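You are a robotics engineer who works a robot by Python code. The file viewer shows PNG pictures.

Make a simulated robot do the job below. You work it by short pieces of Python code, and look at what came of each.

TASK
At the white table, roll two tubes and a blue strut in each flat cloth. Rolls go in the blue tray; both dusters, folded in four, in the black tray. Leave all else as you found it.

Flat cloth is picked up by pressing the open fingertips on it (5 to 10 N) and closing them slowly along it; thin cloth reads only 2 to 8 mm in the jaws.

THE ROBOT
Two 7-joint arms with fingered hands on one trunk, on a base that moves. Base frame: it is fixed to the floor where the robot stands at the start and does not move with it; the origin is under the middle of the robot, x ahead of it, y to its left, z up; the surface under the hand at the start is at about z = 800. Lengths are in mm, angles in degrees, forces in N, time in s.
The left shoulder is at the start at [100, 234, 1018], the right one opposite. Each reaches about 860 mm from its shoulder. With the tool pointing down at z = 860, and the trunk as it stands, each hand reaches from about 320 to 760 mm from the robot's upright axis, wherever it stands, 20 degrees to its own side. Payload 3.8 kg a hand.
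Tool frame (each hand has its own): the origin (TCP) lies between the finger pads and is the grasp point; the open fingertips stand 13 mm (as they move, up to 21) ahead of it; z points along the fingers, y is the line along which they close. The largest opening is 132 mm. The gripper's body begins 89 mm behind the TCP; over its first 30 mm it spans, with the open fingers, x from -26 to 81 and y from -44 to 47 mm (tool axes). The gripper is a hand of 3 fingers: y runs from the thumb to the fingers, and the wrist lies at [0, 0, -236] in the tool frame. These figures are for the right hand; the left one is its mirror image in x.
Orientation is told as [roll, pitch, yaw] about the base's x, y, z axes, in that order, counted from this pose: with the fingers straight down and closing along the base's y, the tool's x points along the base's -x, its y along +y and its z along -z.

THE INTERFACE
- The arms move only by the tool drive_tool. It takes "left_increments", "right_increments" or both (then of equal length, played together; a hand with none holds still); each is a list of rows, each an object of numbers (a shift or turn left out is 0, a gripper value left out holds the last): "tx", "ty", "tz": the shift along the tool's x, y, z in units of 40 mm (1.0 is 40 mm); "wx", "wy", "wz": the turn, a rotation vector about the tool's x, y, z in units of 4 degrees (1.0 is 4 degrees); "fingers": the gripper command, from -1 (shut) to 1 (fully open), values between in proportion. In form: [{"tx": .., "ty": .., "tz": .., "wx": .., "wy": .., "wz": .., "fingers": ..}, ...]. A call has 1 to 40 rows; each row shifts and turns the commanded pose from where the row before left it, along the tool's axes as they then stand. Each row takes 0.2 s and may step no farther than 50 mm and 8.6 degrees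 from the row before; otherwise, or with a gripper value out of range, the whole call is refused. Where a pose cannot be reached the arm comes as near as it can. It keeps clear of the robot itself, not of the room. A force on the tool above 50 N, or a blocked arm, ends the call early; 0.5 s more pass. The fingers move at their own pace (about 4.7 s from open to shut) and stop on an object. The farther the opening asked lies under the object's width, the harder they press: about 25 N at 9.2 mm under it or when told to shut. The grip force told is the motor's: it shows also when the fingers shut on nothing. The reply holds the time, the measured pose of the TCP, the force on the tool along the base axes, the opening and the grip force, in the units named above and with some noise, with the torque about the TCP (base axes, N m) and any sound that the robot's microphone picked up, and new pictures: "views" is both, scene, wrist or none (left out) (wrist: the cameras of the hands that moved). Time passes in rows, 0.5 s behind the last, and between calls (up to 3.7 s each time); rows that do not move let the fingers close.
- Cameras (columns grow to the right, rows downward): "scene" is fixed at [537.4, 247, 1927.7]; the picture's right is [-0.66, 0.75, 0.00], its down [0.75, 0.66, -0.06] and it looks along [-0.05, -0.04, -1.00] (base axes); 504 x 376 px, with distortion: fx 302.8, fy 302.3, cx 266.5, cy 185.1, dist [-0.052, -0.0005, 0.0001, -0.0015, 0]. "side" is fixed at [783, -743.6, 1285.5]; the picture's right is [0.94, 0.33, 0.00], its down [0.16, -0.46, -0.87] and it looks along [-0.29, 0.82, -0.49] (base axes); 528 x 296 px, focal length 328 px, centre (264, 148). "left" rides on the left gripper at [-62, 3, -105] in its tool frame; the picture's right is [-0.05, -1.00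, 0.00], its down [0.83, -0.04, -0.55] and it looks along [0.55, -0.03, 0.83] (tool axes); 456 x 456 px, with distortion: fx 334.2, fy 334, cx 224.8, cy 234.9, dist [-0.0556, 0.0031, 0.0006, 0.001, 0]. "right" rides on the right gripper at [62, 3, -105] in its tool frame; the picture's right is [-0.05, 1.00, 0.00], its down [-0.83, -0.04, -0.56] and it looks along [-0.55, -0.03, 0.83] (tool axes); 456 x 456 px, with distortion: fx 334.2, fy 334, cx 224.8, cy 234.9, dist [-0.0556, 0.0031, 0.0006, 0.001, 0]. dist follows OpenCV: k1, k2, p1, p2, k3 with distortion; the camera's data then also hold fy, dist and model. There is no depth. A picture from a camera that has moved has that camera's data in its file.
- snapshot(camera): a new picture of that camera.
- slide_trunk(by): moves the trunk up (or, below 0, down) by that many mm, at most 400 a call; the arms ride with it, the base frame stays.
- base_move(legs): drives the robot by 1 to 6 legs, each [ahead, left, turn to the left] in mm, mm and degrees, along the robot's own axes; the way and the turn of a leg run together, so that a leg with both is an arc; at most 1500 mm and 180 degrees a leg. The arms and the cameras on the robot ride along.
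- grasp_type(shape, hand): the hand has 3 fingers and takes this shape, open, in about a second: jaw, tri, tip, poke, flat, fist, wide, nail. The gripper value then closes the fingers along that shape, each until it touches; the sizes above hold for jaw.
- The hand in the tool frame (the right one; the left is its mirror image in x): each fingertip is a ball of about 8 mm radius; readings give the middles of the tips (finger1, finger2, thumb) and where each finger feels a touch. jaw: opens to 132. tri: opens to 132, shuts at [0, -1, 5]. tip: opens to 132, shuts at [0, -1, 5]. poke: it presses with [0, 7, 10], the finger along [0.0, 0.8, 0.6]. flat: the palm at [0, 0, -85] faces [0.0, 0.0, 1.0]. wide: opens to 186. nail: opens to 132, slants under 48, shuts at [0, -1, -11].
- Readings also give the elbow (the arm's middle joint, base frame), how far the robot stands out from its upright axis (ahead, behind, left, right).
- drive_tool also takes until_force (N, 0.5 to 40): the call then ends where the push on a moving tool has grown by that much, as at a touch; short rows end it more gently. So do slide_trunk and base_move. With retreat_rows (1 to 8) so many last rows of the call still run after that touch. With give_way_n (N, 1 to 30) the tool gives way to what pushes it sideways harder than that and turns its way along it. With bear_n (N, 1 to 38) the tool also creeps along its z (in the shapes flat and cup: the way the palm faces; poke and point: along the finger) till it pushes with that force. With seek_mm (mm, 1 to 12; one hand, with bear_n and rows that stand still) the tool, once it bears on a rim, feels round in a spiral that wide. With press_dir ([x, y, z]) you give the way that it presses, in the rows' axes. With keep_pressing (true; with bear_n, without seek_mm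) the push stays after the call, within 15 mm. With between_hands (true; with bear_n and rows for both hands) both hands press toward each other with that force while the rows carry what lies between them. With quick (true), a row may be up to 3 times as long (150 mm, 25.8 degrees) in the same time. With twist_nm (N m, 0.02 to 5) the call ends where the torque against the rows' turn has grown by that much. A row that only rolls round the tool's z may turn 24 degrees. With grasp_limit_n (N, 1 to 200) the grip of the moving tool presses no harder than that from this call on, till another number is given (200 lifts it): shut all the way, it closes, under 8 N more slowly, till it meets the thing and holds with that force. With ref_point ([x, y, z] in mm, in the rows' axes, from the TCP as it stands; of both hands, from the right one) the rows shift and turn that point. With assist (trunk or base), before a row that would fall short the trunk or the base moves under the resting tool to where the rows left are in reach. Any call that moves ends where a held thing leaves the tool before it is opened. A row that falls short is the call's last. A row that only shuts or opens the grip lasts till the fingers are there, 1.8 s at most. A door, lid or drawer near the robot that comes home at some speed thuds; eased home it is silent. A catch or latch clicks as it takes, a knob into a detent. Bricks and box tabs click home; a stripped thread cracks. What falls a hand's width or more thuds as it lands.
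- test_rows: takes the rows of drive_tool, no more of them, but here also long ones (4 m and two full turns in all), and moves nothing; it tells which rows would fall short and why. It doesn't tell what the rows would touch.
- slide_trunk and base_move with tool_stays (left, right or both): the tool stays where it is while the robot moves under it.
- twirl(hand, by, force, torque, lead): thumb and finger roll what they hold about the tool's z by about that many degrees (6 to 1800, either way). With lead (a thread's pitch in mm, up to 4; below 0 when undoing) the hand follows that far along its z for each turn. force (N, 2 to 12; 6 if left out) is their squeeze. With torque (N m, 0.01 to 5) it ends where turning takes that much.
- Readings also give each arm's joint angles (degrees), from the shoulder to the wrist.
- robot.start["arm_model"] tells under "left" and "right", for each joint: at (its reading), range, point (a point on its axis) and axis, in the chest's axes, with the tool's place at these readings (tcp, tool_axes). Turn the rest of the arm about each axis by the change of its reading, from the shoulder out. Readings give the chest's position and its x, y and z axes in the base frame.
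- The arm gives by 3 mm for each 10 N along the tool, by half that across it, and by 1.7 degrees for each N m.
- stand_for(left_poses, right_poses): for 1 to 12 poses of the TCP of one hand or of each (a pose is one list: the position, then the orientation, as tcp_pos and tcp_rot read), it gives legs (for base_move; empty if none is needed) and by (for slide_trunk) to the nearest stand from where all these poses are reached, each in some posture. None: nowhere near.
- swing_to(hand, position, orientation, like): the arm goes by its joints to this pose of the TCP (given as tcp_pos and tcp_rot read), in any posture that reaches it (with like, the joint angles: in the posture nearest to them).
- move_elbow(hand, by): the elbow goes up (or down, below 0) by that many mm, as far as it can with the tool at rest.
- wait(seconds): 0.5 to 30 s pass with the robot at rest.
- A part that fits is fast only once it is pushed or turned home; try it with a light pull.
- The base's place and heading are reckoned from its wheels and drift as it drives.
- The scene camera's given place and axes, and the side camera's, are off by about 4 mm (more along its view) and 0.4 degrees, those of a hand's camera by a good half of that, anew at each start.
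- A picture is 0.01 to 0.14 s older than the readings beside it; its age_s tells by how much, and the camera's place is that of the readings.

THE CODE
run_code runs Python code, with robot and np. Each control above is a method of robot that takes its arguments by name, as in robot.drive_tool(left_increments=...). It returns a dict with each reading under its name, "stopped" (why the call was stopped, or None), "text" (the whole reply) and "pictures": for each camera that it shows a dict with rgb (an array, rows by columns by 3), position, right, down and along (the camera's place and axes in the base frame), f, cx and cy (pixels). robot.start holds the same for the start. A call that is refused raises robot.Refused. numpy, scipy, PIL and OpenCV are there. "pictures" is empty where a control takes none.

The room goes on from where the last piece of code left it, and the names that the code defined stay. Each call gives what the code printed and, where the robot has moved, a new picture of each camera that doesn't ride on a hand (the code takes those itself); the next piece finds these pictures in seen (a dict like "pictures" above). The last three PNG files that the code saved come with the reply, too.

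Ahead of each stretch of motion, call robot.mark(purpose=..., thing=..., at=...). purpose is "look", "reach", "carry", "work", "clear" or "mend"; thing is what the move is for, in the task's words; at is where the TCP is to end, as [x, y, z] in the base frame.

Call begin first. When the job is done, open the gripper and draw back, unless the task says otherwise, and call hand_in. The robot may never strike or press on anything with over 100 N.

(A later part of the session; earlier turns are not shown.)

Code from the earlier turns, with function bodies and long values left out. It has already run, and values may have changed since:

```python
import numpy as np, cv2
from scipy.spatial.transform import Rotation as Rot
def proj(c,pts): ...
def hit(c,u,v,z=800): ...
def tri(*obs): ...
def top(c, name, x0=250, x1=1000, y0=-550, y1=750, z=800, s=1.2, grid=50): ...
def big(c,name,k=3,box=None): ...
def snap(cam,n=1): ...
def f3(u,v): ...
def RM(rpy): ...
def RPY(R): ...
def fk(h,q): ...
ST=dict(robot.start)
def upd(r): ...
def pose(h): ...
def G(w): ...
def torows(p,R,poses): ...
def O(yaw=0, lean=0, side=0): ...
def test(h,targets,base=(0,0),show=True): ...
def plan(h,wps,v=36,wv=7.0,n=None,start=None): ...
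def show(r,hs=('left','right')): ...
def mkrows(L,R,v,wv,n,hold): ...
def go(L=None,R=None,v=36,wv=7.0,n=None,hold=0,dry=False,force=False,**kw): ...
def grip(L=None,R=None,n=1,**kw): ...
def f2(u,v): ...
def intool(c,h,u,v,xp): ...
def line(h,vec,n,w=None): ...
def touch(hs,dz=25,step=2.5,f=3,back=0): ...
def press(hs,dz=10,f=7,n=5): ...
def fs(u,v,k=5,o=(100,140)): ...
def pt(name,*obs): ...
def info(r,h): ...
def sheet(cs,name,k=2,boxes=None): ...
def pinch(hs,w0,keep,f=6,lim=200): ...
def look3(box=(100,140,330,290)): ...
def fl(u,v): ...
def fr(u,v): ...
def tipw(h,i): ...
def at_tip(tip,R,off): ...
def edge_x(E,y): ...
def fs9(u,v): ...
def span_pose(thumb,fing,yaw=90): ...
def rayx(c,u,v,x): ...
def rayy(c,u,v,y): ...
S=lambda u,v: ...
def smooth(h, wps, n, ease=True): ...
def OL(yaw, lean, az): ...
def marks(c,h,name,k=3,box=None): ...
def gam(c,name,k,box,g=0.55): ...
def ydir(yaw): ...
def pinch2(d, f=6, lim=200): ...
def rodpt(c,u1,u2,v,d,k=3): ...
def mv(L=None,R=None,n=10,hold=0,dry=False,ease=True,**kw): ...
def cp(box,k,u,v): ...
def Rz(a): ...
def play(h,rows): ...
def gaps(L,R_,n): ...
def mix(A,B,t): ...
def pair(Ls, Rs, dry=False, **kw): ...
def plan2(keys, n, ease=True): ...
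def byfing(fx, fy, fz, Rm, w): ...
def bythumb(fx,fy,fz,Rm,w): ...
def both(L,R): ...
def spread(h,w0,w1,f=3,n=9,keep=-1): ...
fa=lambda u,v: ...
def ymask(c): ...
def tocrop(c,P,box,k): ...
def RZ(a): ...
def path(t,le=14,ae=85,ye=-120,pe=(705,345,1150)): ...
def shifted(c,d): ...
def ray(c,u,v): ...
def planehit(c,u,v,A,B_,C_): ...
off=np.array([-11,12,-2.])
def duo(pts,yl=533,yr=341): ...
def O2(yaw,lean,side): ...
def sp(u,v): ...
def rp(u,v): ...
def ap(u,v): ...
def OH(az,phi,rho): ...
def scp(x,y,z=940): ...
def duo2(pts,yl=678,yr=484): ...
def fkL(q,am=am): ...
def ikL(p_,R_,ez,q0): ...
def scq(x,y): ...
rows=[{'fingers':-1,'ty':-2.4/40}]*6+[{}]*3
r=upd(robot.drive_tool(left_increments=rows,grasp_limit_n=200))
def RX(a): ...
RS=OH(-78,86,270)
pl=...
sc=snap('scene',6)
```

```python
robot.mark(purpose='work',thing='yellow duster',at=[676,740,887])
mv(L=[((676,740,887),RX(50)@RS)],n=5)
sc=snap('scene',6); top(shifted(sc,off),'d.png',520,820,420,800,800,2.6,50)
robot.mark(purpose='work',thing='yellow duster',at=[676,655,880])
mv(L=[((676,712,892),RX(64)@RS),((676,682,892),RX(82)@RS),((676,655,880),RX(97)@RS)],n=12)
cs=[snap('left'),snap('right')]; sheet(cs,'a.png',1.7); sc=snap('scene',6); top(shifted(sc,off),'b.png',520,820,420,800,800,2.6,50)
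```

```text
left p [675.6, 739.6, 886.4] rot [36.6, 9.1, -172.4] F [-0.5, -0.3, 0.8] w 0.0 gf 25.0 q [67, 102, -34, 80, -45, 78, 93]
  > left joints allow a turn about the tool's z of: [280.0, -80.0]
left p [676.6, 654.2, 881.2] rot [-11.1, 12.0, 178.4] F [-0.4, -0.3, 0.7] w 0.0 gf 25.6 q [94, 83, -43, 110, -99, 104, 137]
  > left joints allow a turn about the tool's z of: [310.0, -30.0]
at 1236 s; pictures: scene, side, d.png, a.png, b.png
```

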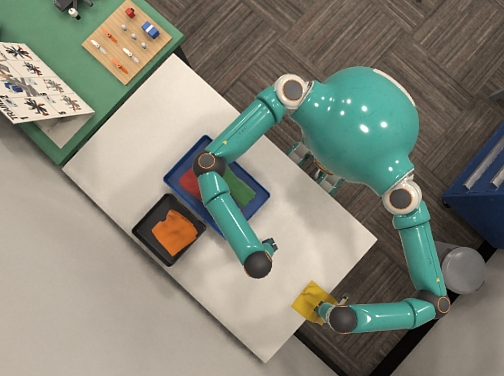

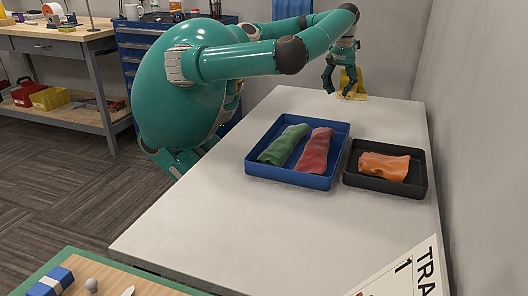

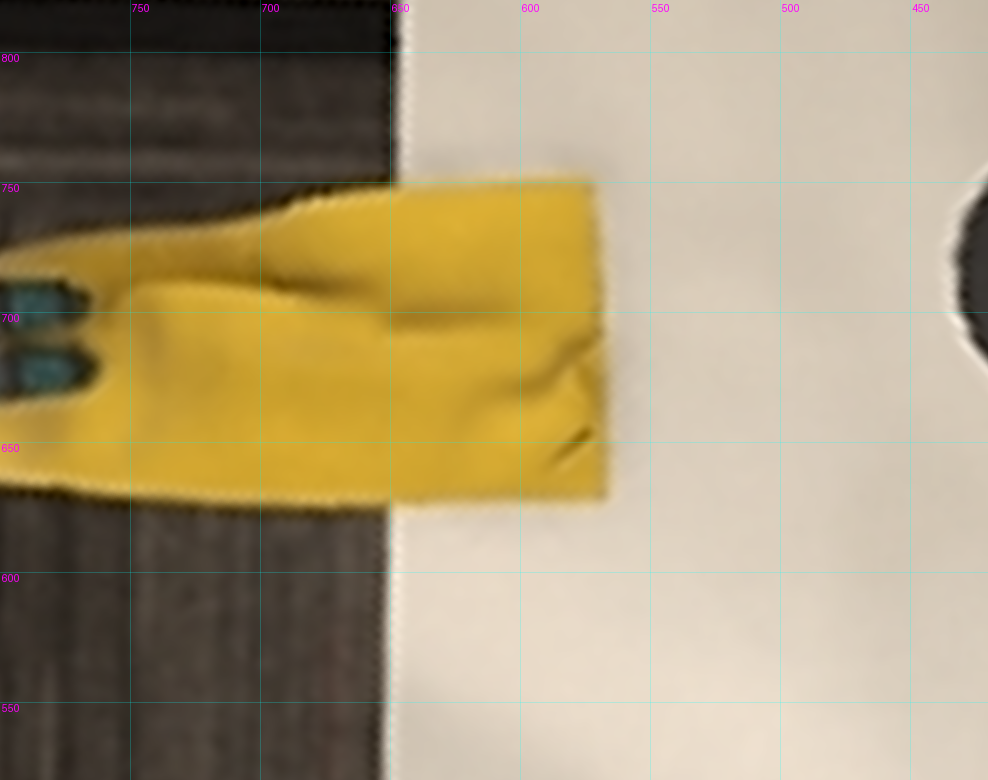

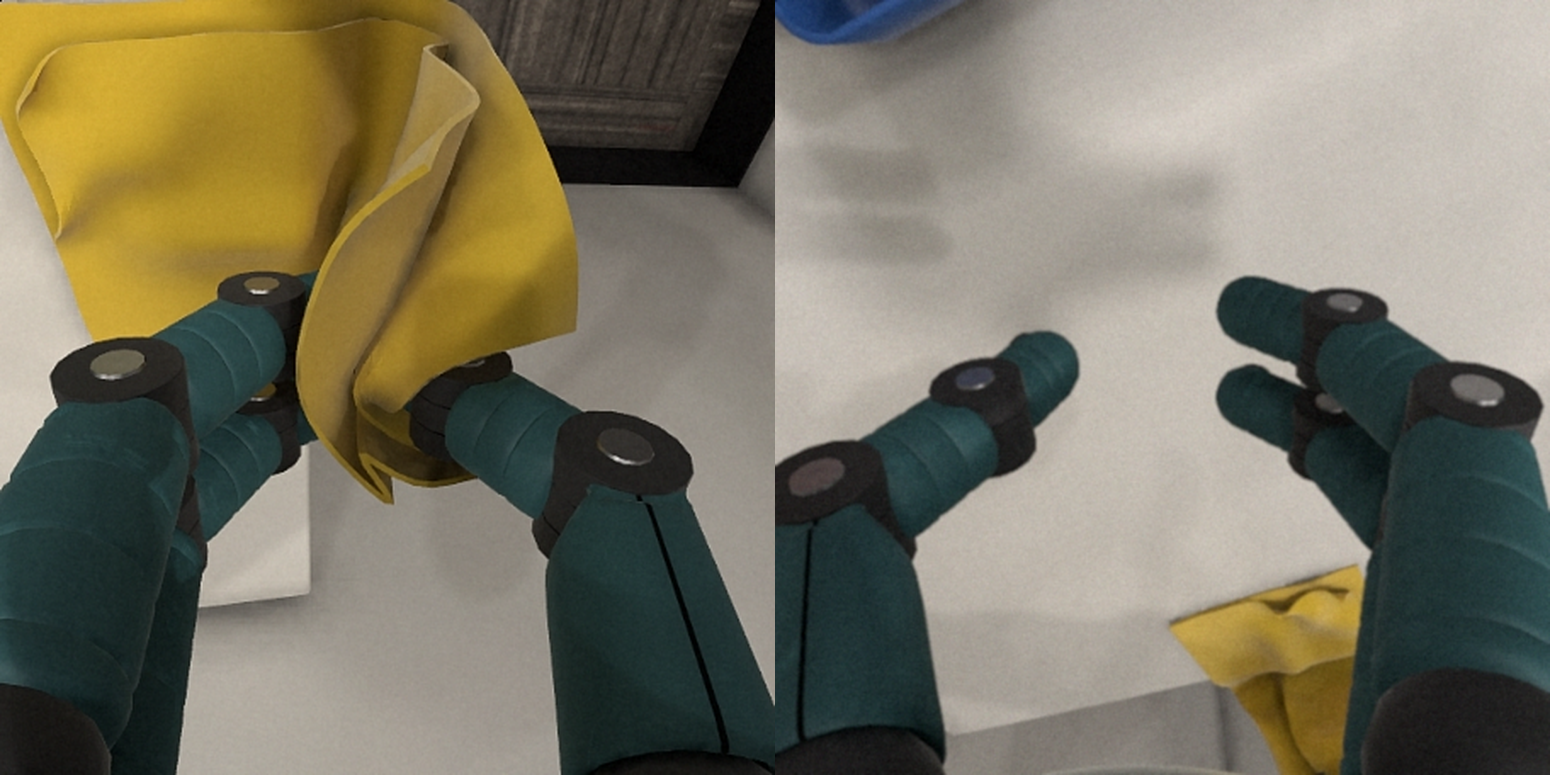

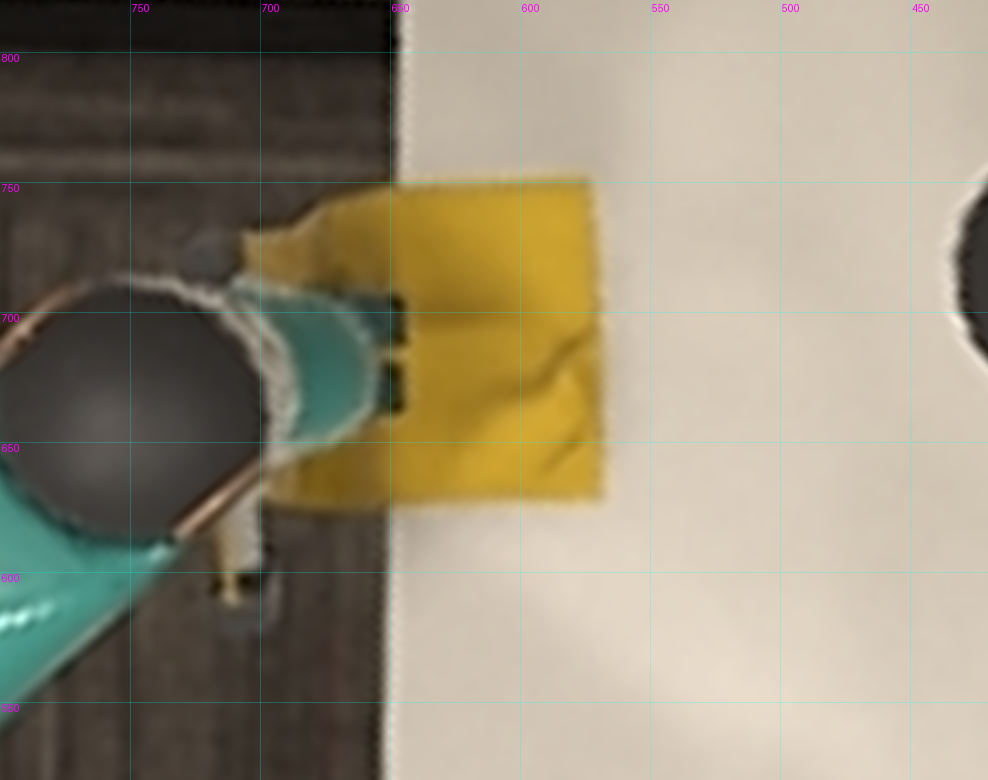

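```python
robot.mark(purpose='work',thing='yellow duster',at=[677,611,836])
L=[((676.5,632,862),RX(109)@RS),((677,611,836),RX(122)@RS)]
mv(L=L,n=9,dry=True)
mv(L=L,n=9)
cs=[snap('left'),snap('right')]; sheet(cs,'a.png',1.7); sc=snap('scene',6); top(shifted(sc,off),'b.png',520,820,420,800,800,2.6,50)
big(snap('side',2),'c.png',5,(290,50,450,160))
```

```text
9 [(8.6, 3.5)] every row is in reach
left p [676.4, 611.3, 835.3] rot [-36.4, 9.9, 173.7] F [-0.3, 0.0, 0.9] w 0.0 gf 24.3 q [112, 68, -75, 112, -112, 114, 152]
  > left joints allow a turn about the tool's z of: [330.0, -20.0]
at 1238 s; pictures: scene, side, a.png, b.png, c.png
```

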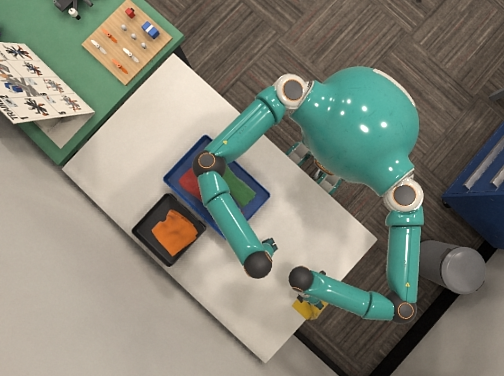

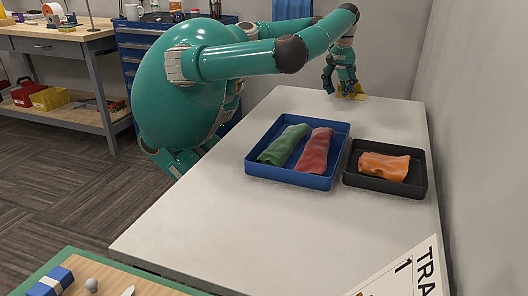

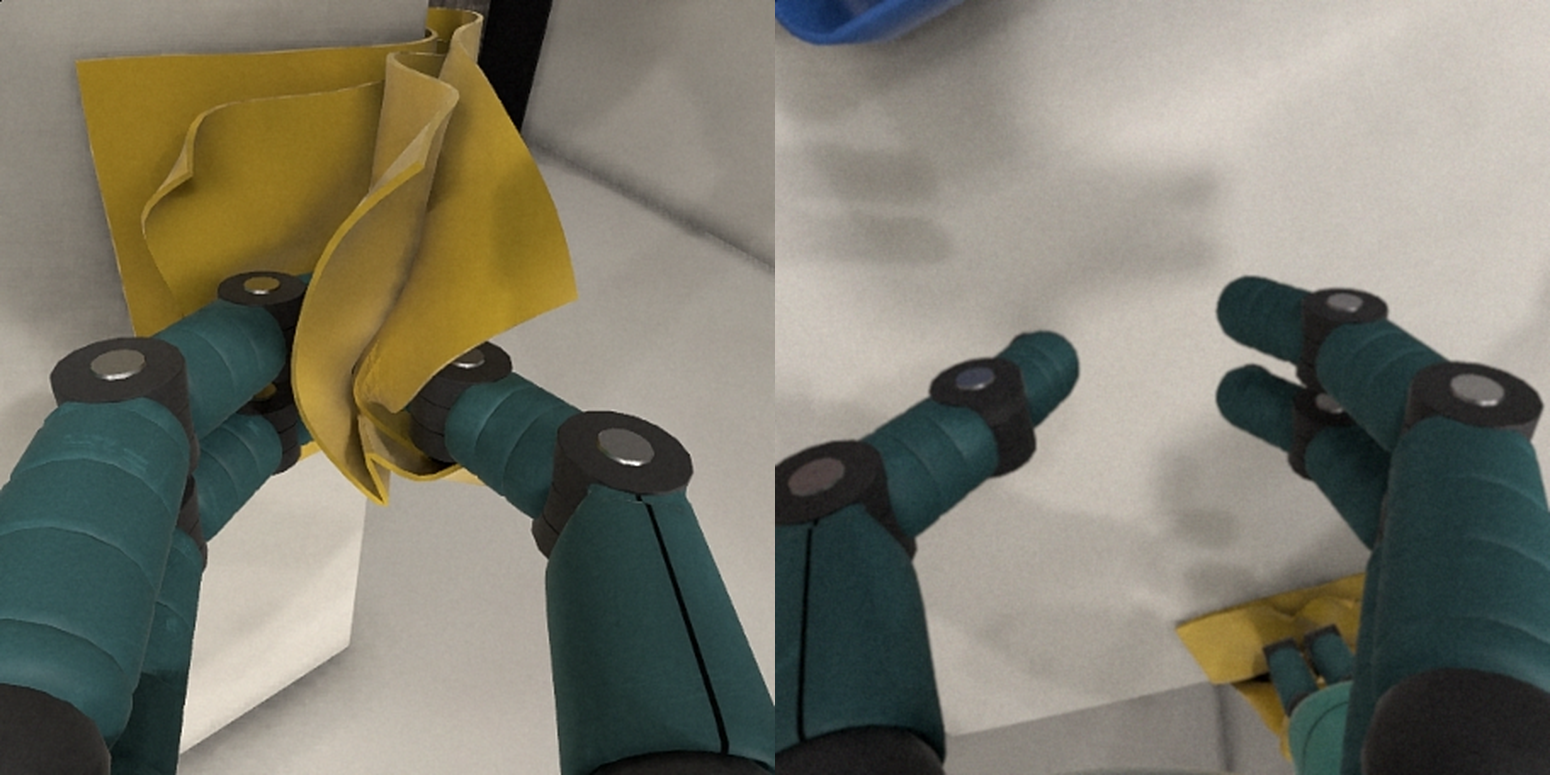

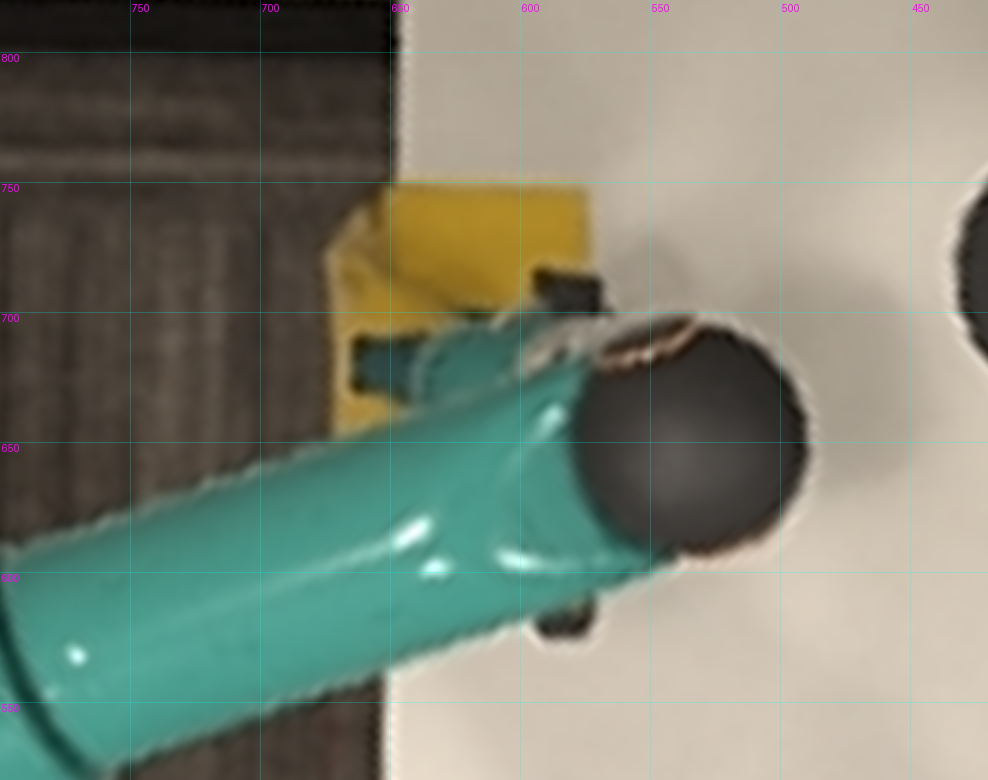

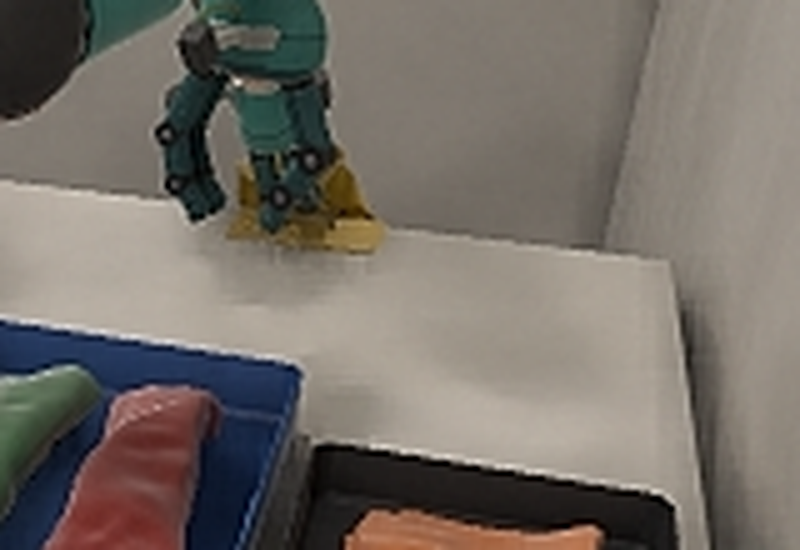

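```python
robot.mark(purpose='clear',thing='yellow duster',at=[677,560,850])
RF=RX(122)@RS
Rw=[((640,250,945),O(55,0,0),32),((590,80,975),O(25,0,0),32),((540,-120,985),O(0,0,0),32)]
L=[((677,607,828),RF,None)]
mv(L=L,R=Rw,n=16,dry=True)
mv(L=L,R=Rw,n=16)
f0=(tipw('left',0)+tipw('left',1))/2; print(f0)
L=[byfing(f0[0],f0[1],f0[2],RF,10),byfing(f0[0],f0[1]-4,f0[2],RF,18),byfing(f0[0],f0[1]-22,f0[2]+1,RF,20),byfing(f0[0],f0[1]-46,f0[2]+6,RX(119)@RS,20)]
mv(L=L,n=11,dry=True)
```

```text
16 [(0.7, 0.0), (37.7, 6.3)] every row is in reach
left p [677.8, 607.6, 827.6] rot [-36.7, 10.3, 173.6] F [-0.3, 0.1, 0.9] w 0.0 gf 24.9 q [120, 68, -87, 112, -109, 108, 156]
right p [541.1, -120.6, 985.2] rot [0.1, 0.2, 0.1] F [0.5, 0.4, -0.3] w 31.1 gf 0.0 q [120, 114, -64, 108, 114, -109, -62]
  > left joints allow a turn about the tool's z of: [330.0, -20.0]
  > right joints allow a turn about the tool's z of: [230.0, -110.0]
[678.59485506 606.12062726 820.38857422]
11 [(6.6, 0.7)] every row is in reach
at 1242 s; pictures: scene, side
```

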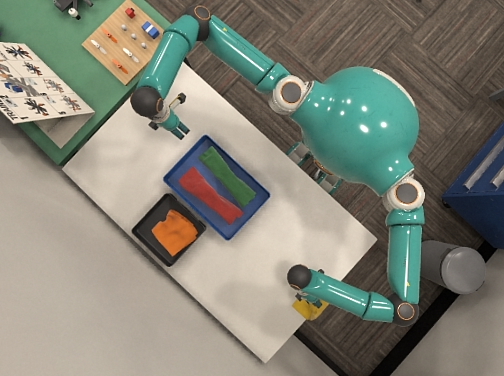

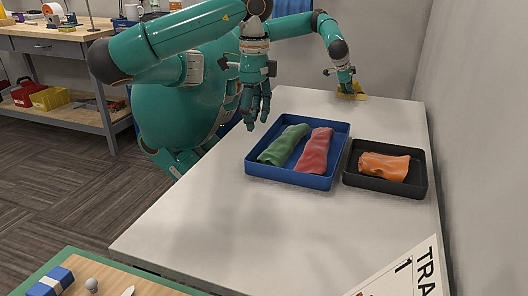

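```python
mv(L=L[:2],n=5)
cs=[snap('left')]; 
mv(L=L[2:],n=7)
cs.append(snap('left')); sheet(cs,'a.png',1.7); sc=snap('scene',6); top(shifted(sc,off),'b.png',520,820,420,800,800,2.6,50)
big(snap('side',2),'c.png',5,(290,50,450,160))
```

```text
left p [677.0, 613.5, 835.5] rot [-36.7, 10.3, 173.6] F [-0.8, -0.5, 0.5] w 19.1 gf 0.0 q [120, 69, -87, 113, -108, 108, 155]
  > left joints allow a turn about the tool's z of: [330.0, -20.0]
left p [677.8, 572.4, 840.3] rot [-33.3, 10.2, 174.3] F [-0.3, 0.0, 0.8] w 20.8 gf 0.0 q [124, 65, -88, 111, -103, 106, 158]
  > left joints allow a turn about the tool's z of: [330.0, -10.0]
at 1245 s; pictures: scene, side, a.png, b.png, c.png
```

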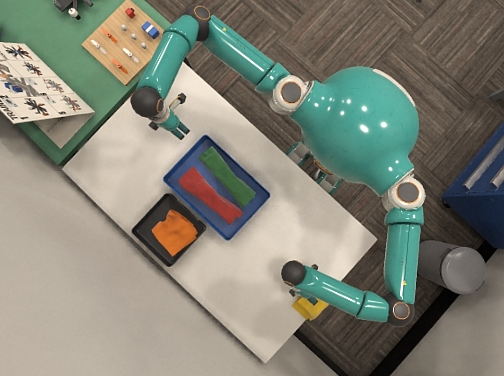

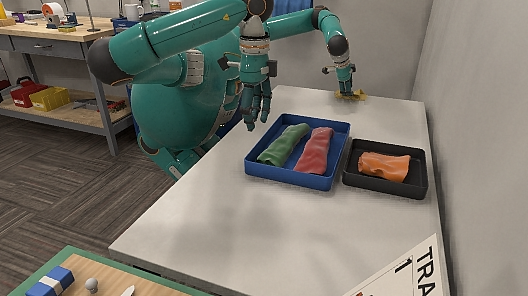

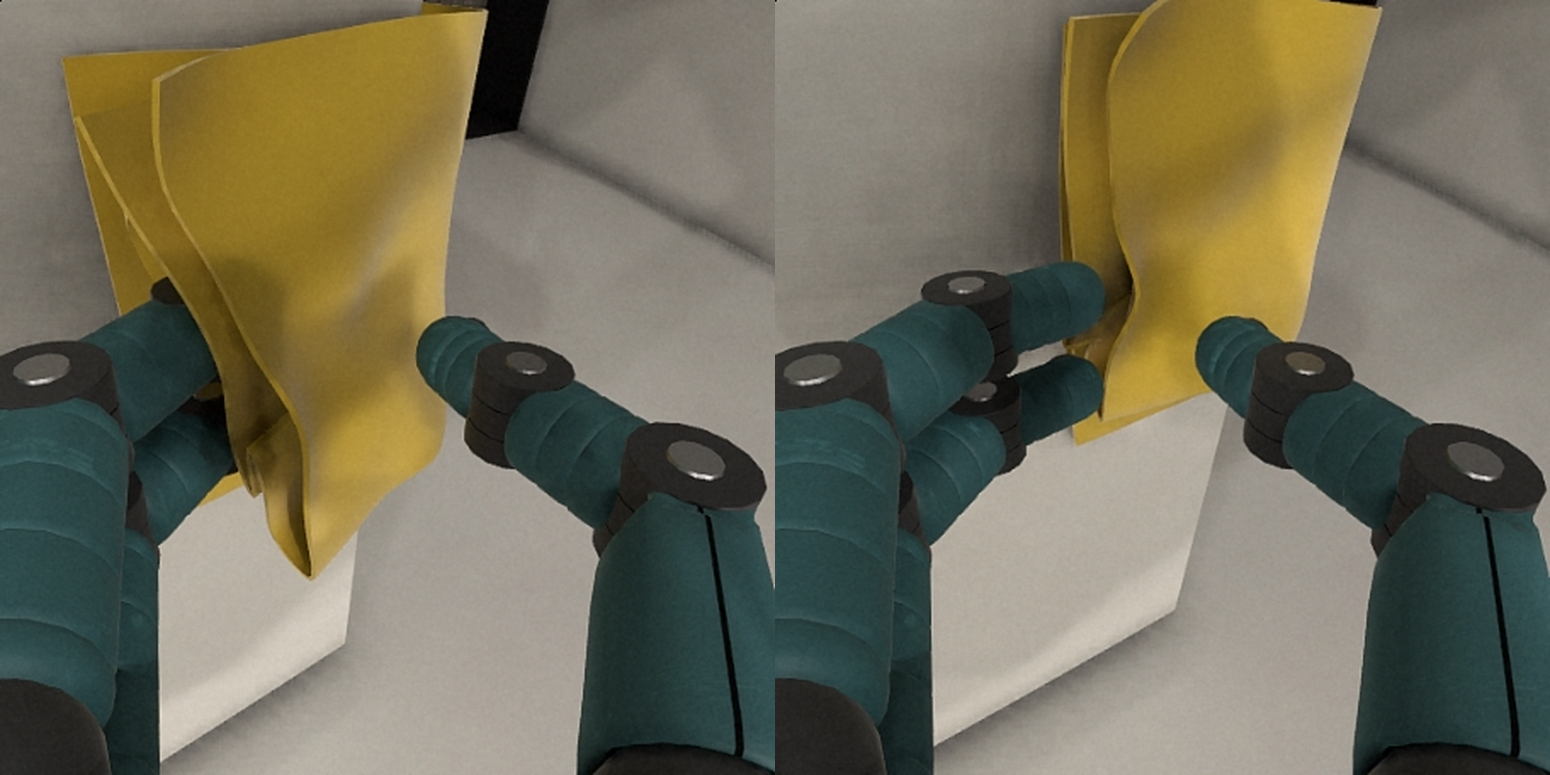

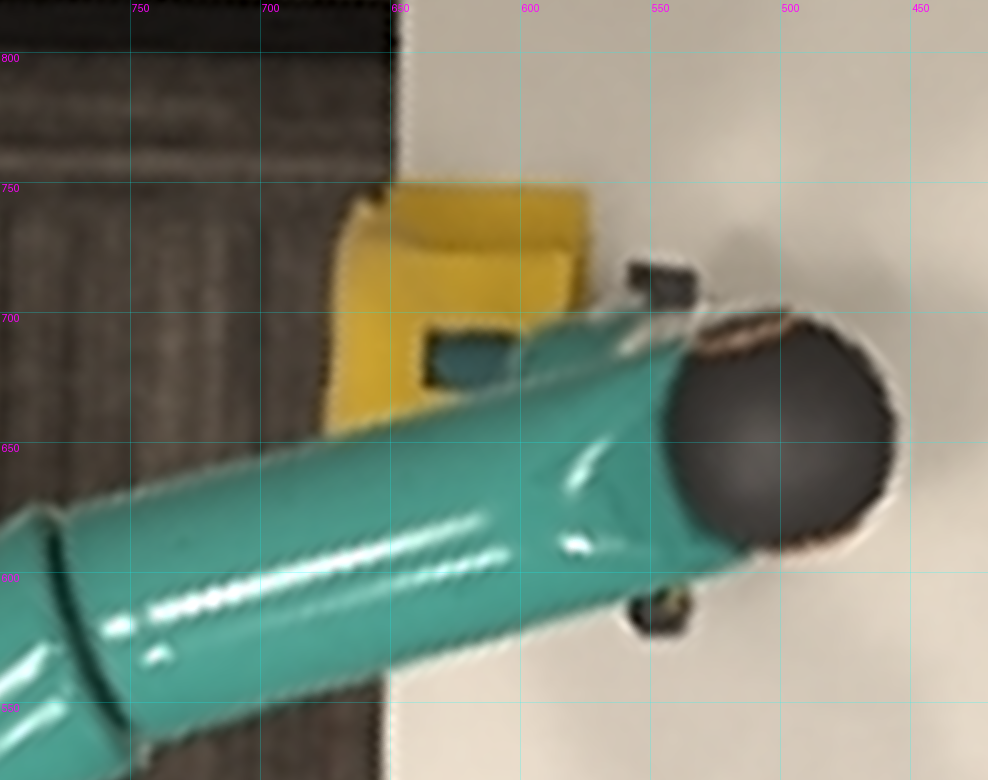

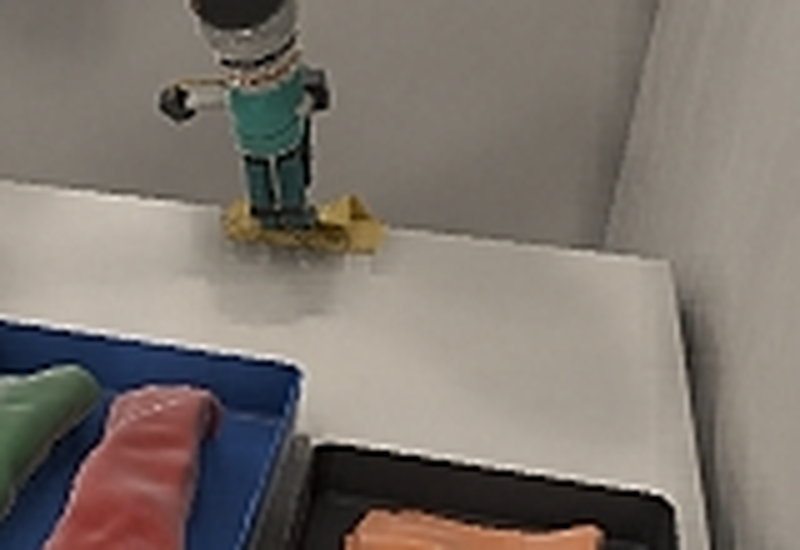

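```python
robot.mark(purpose='reach',thing='yellow duster',at=[678,728,790])
L=[((677,576,875),RX(108)@RS,28),((678,635,902),RX(78)@RS,40),((678,700,885),RX(42)@RS,52),((678,732,835),RX(14)@RS,64),((678,728,790),RS,72)]
mv(L=L,n=22,dry=True)
mv(L=L,n=22)
print([np.round(tipw('left',i),1) for i in range(3)])
cl=snap('left'); gam(cl,'a.png',2,(0,0,456,456),0.8); sc=snap('scene',6); top(shifted(sc,off),'b.png',520,820,420,800,800,2.6,50)
big(snap('side',2),'c.png',5,(290,50,450,160))
```

```text
22 [(15.8, 6.8)] every row is in reach
left p [677.6, 728.6, 790.4] rot [86.0, 0.0, -168.2] F [-0.5, 0.0, 0.9] w 71.0 gf 0.0 q [75, 78, -82, 41, 17, 100, 57]
  > left joints allow a turn about the tool's z of: [240.0, -120.0]
[array([667. , 717.4, 834.4]), array([691.4, 722.5, 832.4]), array([677.8, 727.6, 744.8])]
at 1250 s; pictures: scene, side, a.png, b.png, c.png
```

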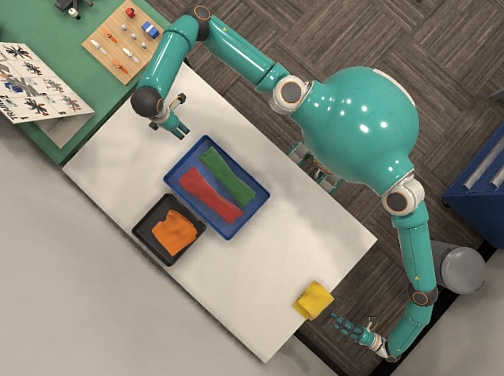

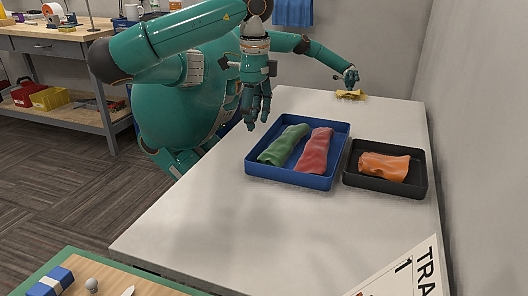

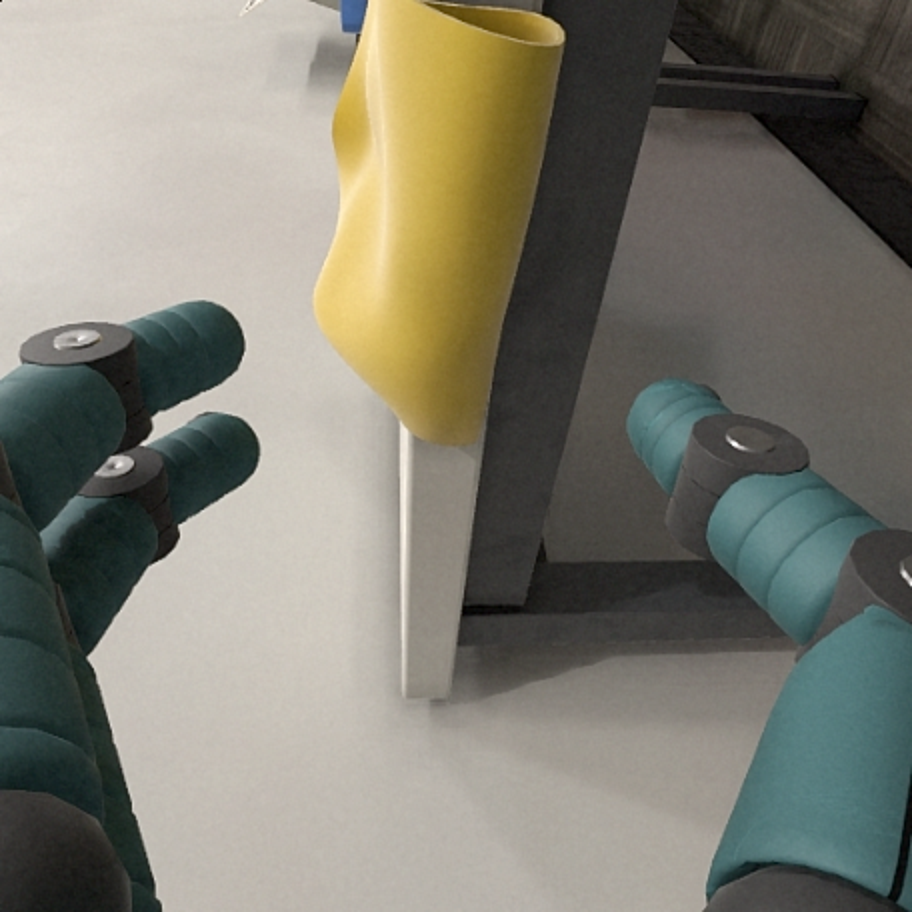

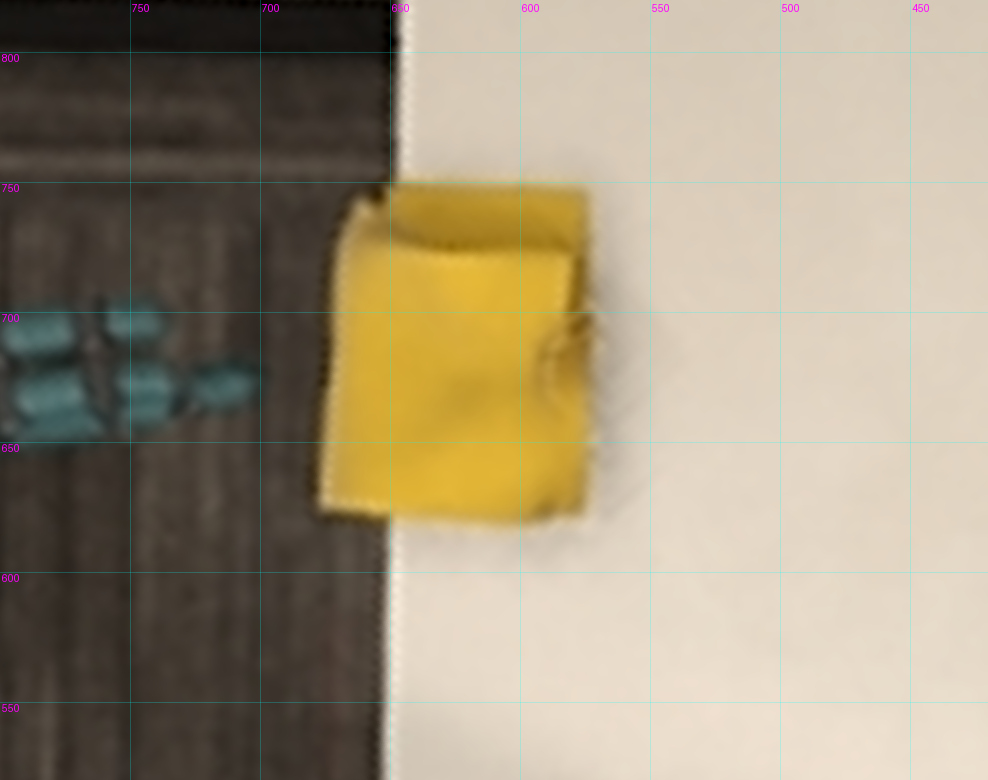

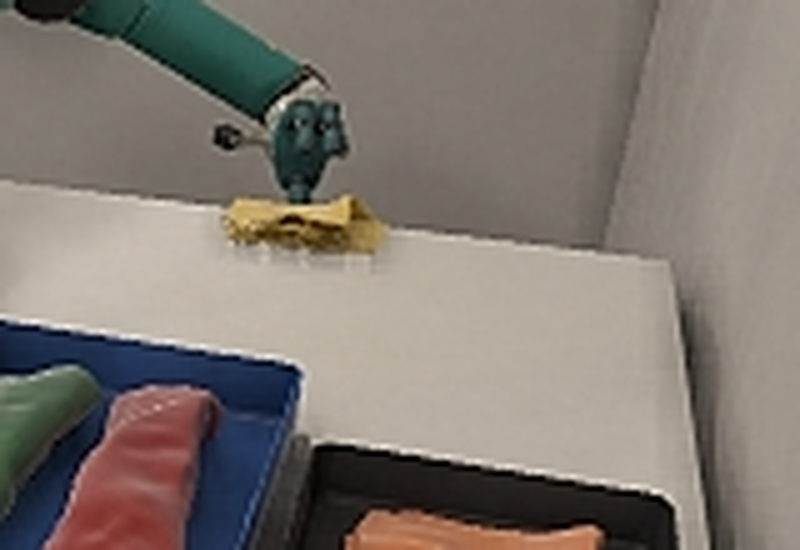

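```python
for (u,v) in [(563,42),(540,15),(540,150),(520,260),(505,320),(487,410),(460,444),(380,240),(315,300),(400,425),(475,480)]:
    d=ray(cl,u/2,v/2); p=np.array(cl['position'])
    print((u,v),[np.round(p+d*(yy-p[1])/d[1],0).tolist() for yy in (675,667,660,651)])
for by in (313.2,213,113):
    print(by,test('left',[((870,78,925),OH(0,60,270)),((810,78,835),OH(0,30,270)),((780,78,900),OH(0,30,270))],base=(140.4,by)))
```

```text
(563, 42) [[625.0, 675.0, 769.0], [627.0, 667.0, 767.0], [628.0, 660.0, 765.0], [630.0, 651.0, 764.0]]
(540, 15) [[621.0, 675.0, 774.0], [623.0, 667.0, 772.0], [624.0, 660.0, 771.0], [625.0, 651.0, 769.0]]
(540, 150) [[646.0, 675.0, 770.0], [648.0, 667.0, 768.0], [651.0, 660.0, 767.0], [654.0, 651.0, 765.0]]
(520, 260) [[671.0, 675.0, 771.0], [675.0, 667.0, 769.0], [679.0, 660.0, 768.0], [684.0, 651.0, 766.0]]
(505, 320) [[688.0, 675.0, 772.0], [693.0, 667.0, 771.0], [697.0, 660.0, 769.0], [703.0, 651.0, 768.0]]
(487, 410) [[717.0, 675.0, 774.0], [724.0, 667.0, 772.0], [730.0, 660.0, 771.0], [738.0, 651.0, 769.0]]
(460, 444) [[731.0, 675.0, 780.0], [738.0, 667.0, 779.0], [745.0, 660.0, 778.0], [753.0, 651.0, 777.0]]
(380, 240) [[667.0, 675.0, 803.0], [671.0, 667.0, 804.0], [675.0, 660.0, 804.0], [679.0, 651.0, 804.0]]
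(315, 300) [[683.0, 675.0, 819.0], [688.0, 667.0, 820.0], [692.0, 660.0, 821.0], [698.0, 651.0, 822.0]]
(400, 425) [[723.0, 675.0, 798.0], [730.0, 667.0, 798.0], [737.0, 660.0, 798.0], [745.0, 651.0, 798.0]]
(475, 480) [[746.0, 675.0, 774.0], [754.0, 667.0, 773.0], [762.0, 660.0, 772.0], [771.0, 651.0, 770.0]]
313.2 left hand would fall short: row 1, 2, 3 (row 1: the arm is stretched; short by 8.0 mm and 1.0 degrees; no clear posture reaches the last pose from here; it does with the base 100.0 mm ahead and 0.0 to the left; it does with the tool turned by [-9.0, -11.0, -5.0] degrees about the base axes; with assist the robot looks for a place from which the rows are in reach)
213 every row is in reach
113 every row is in reach
at 1250 s; pictures: scene, side
```

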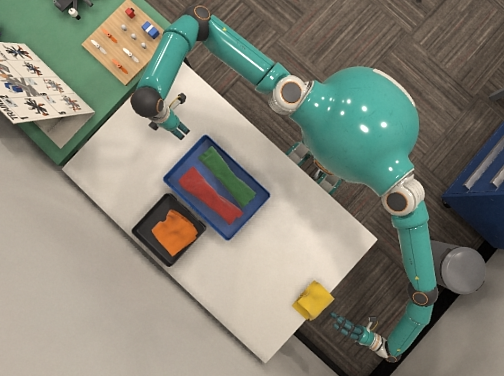

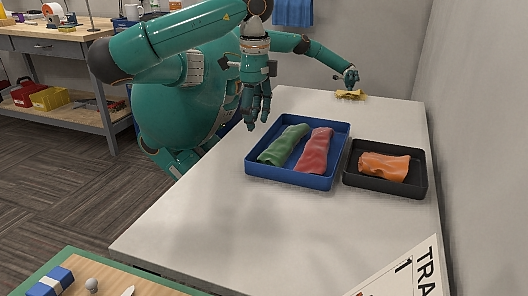

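```python
mv(L=[bythumb(680,700,750,RS,68),bythumb(681,674,754,RS,66),bythumb(681,658,756,RS,66)],n=9)
r=mv(L=[bythumb(681,660,765,RS,62),bythumb(681,664,777,RS,52),bythumb(681,664,790,RS,44)],n=8,until_force=5)
print(r['stopped'],[np.round(tipw('left',i),1) for i in range(3)])
cl=snap('left'); gam(cl,'a.png',2,(0,0,456,456),0.8); sc=snap('scene',6); top(shifted(sc,off),'b.png',520,820,420,800,800,2.6,50)
big(snap('side',2),'c.png',5,(290,50,450,160))
```

```text
left p [680.6, 658.8, 797.9] rot [85.9, -0.1, -168.2] F [0.0, -0.2, 0.8] w 66.4 gf 0.0 q [79, 85, -84, 65, 18, 83, 54]
  > left joints allow a turn about the tool's z of: [270.0, -120.0]
left p [680.9, 666.2, 820.9] rot [85.9, -0.1, -167.7] F [-0.5, -0.3, 0.5] w 44.3 gf 0.1 q [80, 88, -83, 67, 18, 83, 56]
  > left joints allow a turn about the tool's z of: [270.0, -120.0]
None [array([670.7, 656.4, 850.4]), array([694.5, 661.5, 850.4]), array([681.9, 664.2, 789.4])]
at 1254 s; pictures: scene, side, a.png, b.png, c.png
```

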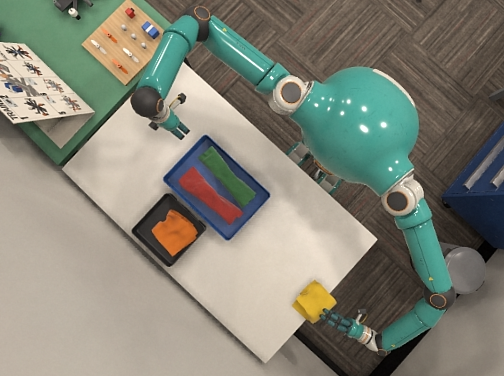

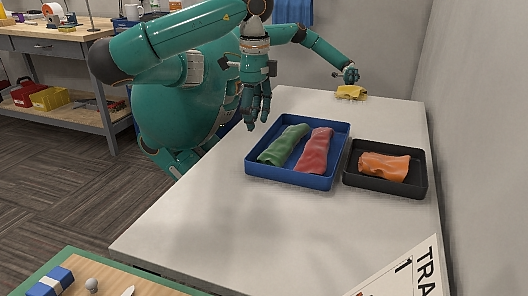

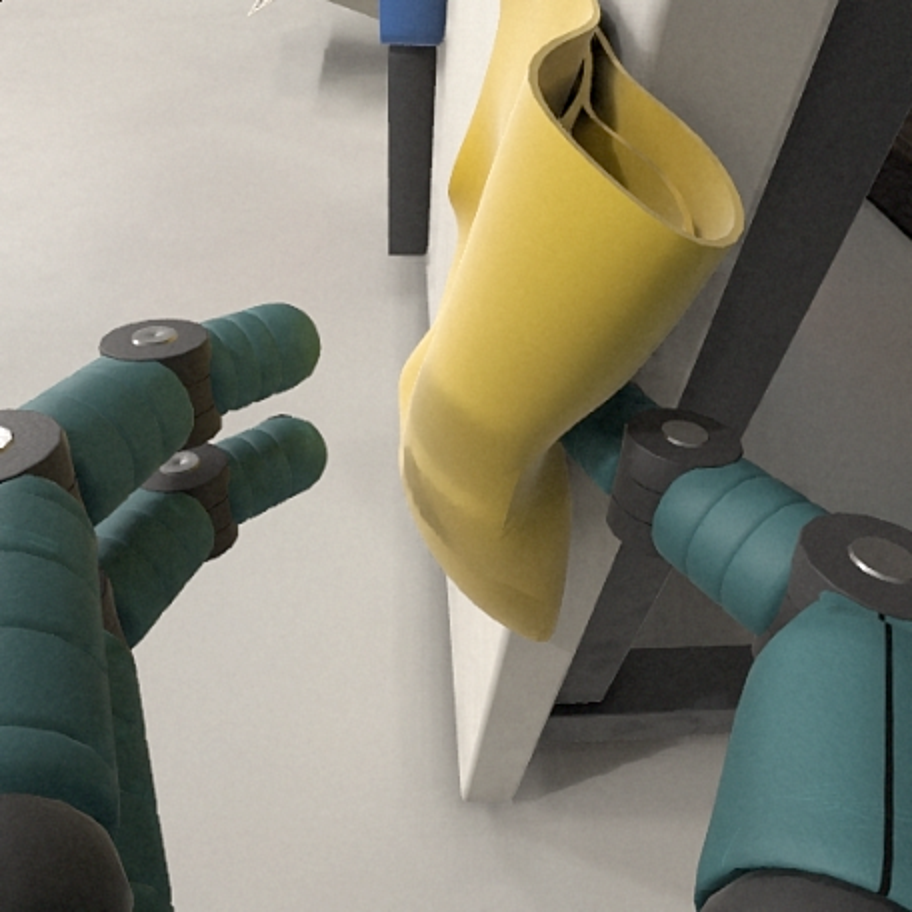

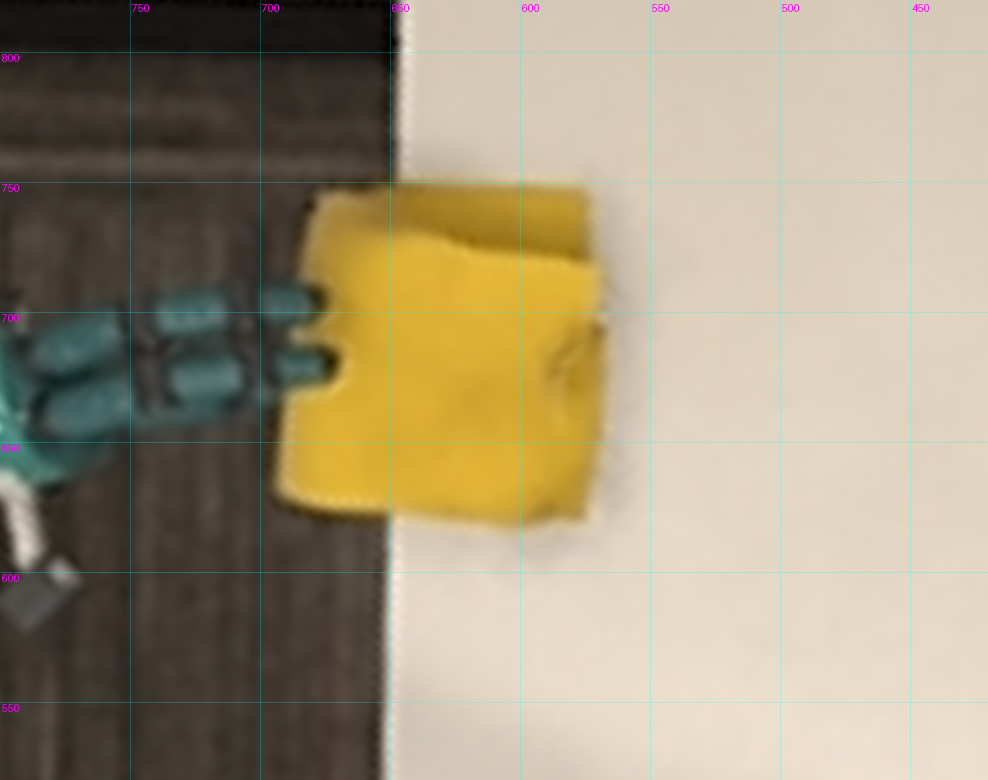

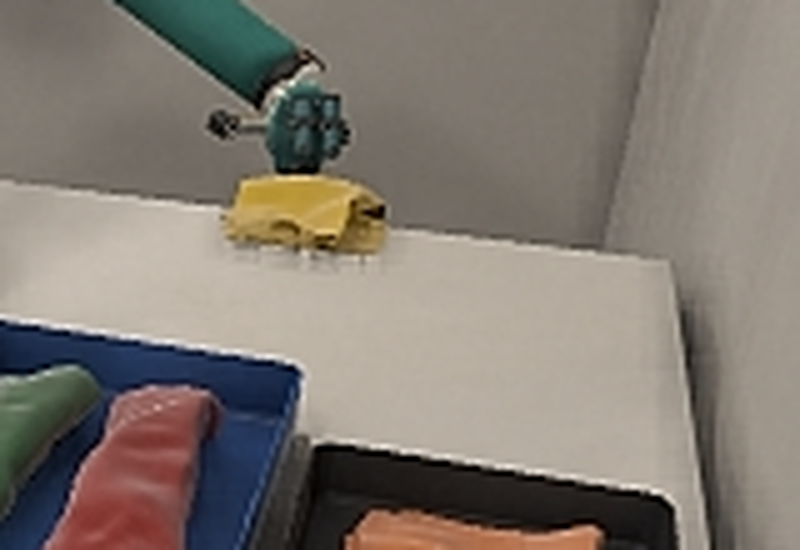

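```python
rows=[{'fingers':-1,'ty':-2.3/40,'tz':0.25/40}]*8+[{}]*4
r=upd(robot.drive_tool(left_increments=rows,grasp_limit_n=200)); show(r,['left']); info(r,'left')
print([np.round(tipw('left',i),1) for i in range(3)])
cl=snap('left'); gam(cl,'a.png',2,(0,0,456,456),0.8); sc=snap('scene',6); top(shifted(sc,off),'b.png',520,820,420,800,800,2.6,50)
big(snap('side',2),'c.png',5,(290,50,450,160))
```

```text
left p [680.9, 665.7, 803.3] rot [86.0, -0.1, -167.7] F [-0.8, 1.1, 3.5] w 0.0 gf 25.3 q [78, 86, -83, 64, 18, 84, 55]
  > left joints allow a turn about the tool's z of: [270.0, -120.0]
   tips [[-11.8, 5.8, 6.4], [11.9, 4.5, 6.0], [-0.3, -11.2, 5.6]] touch None t 1256.5
[array([670.8, 656.6, 808.7]), array([693.9, 662.1, 807.3]), array([681.6, 660.9, 791.7])]
at 1260 s; pictures: scene, side, a.png, b.png, c.png
```

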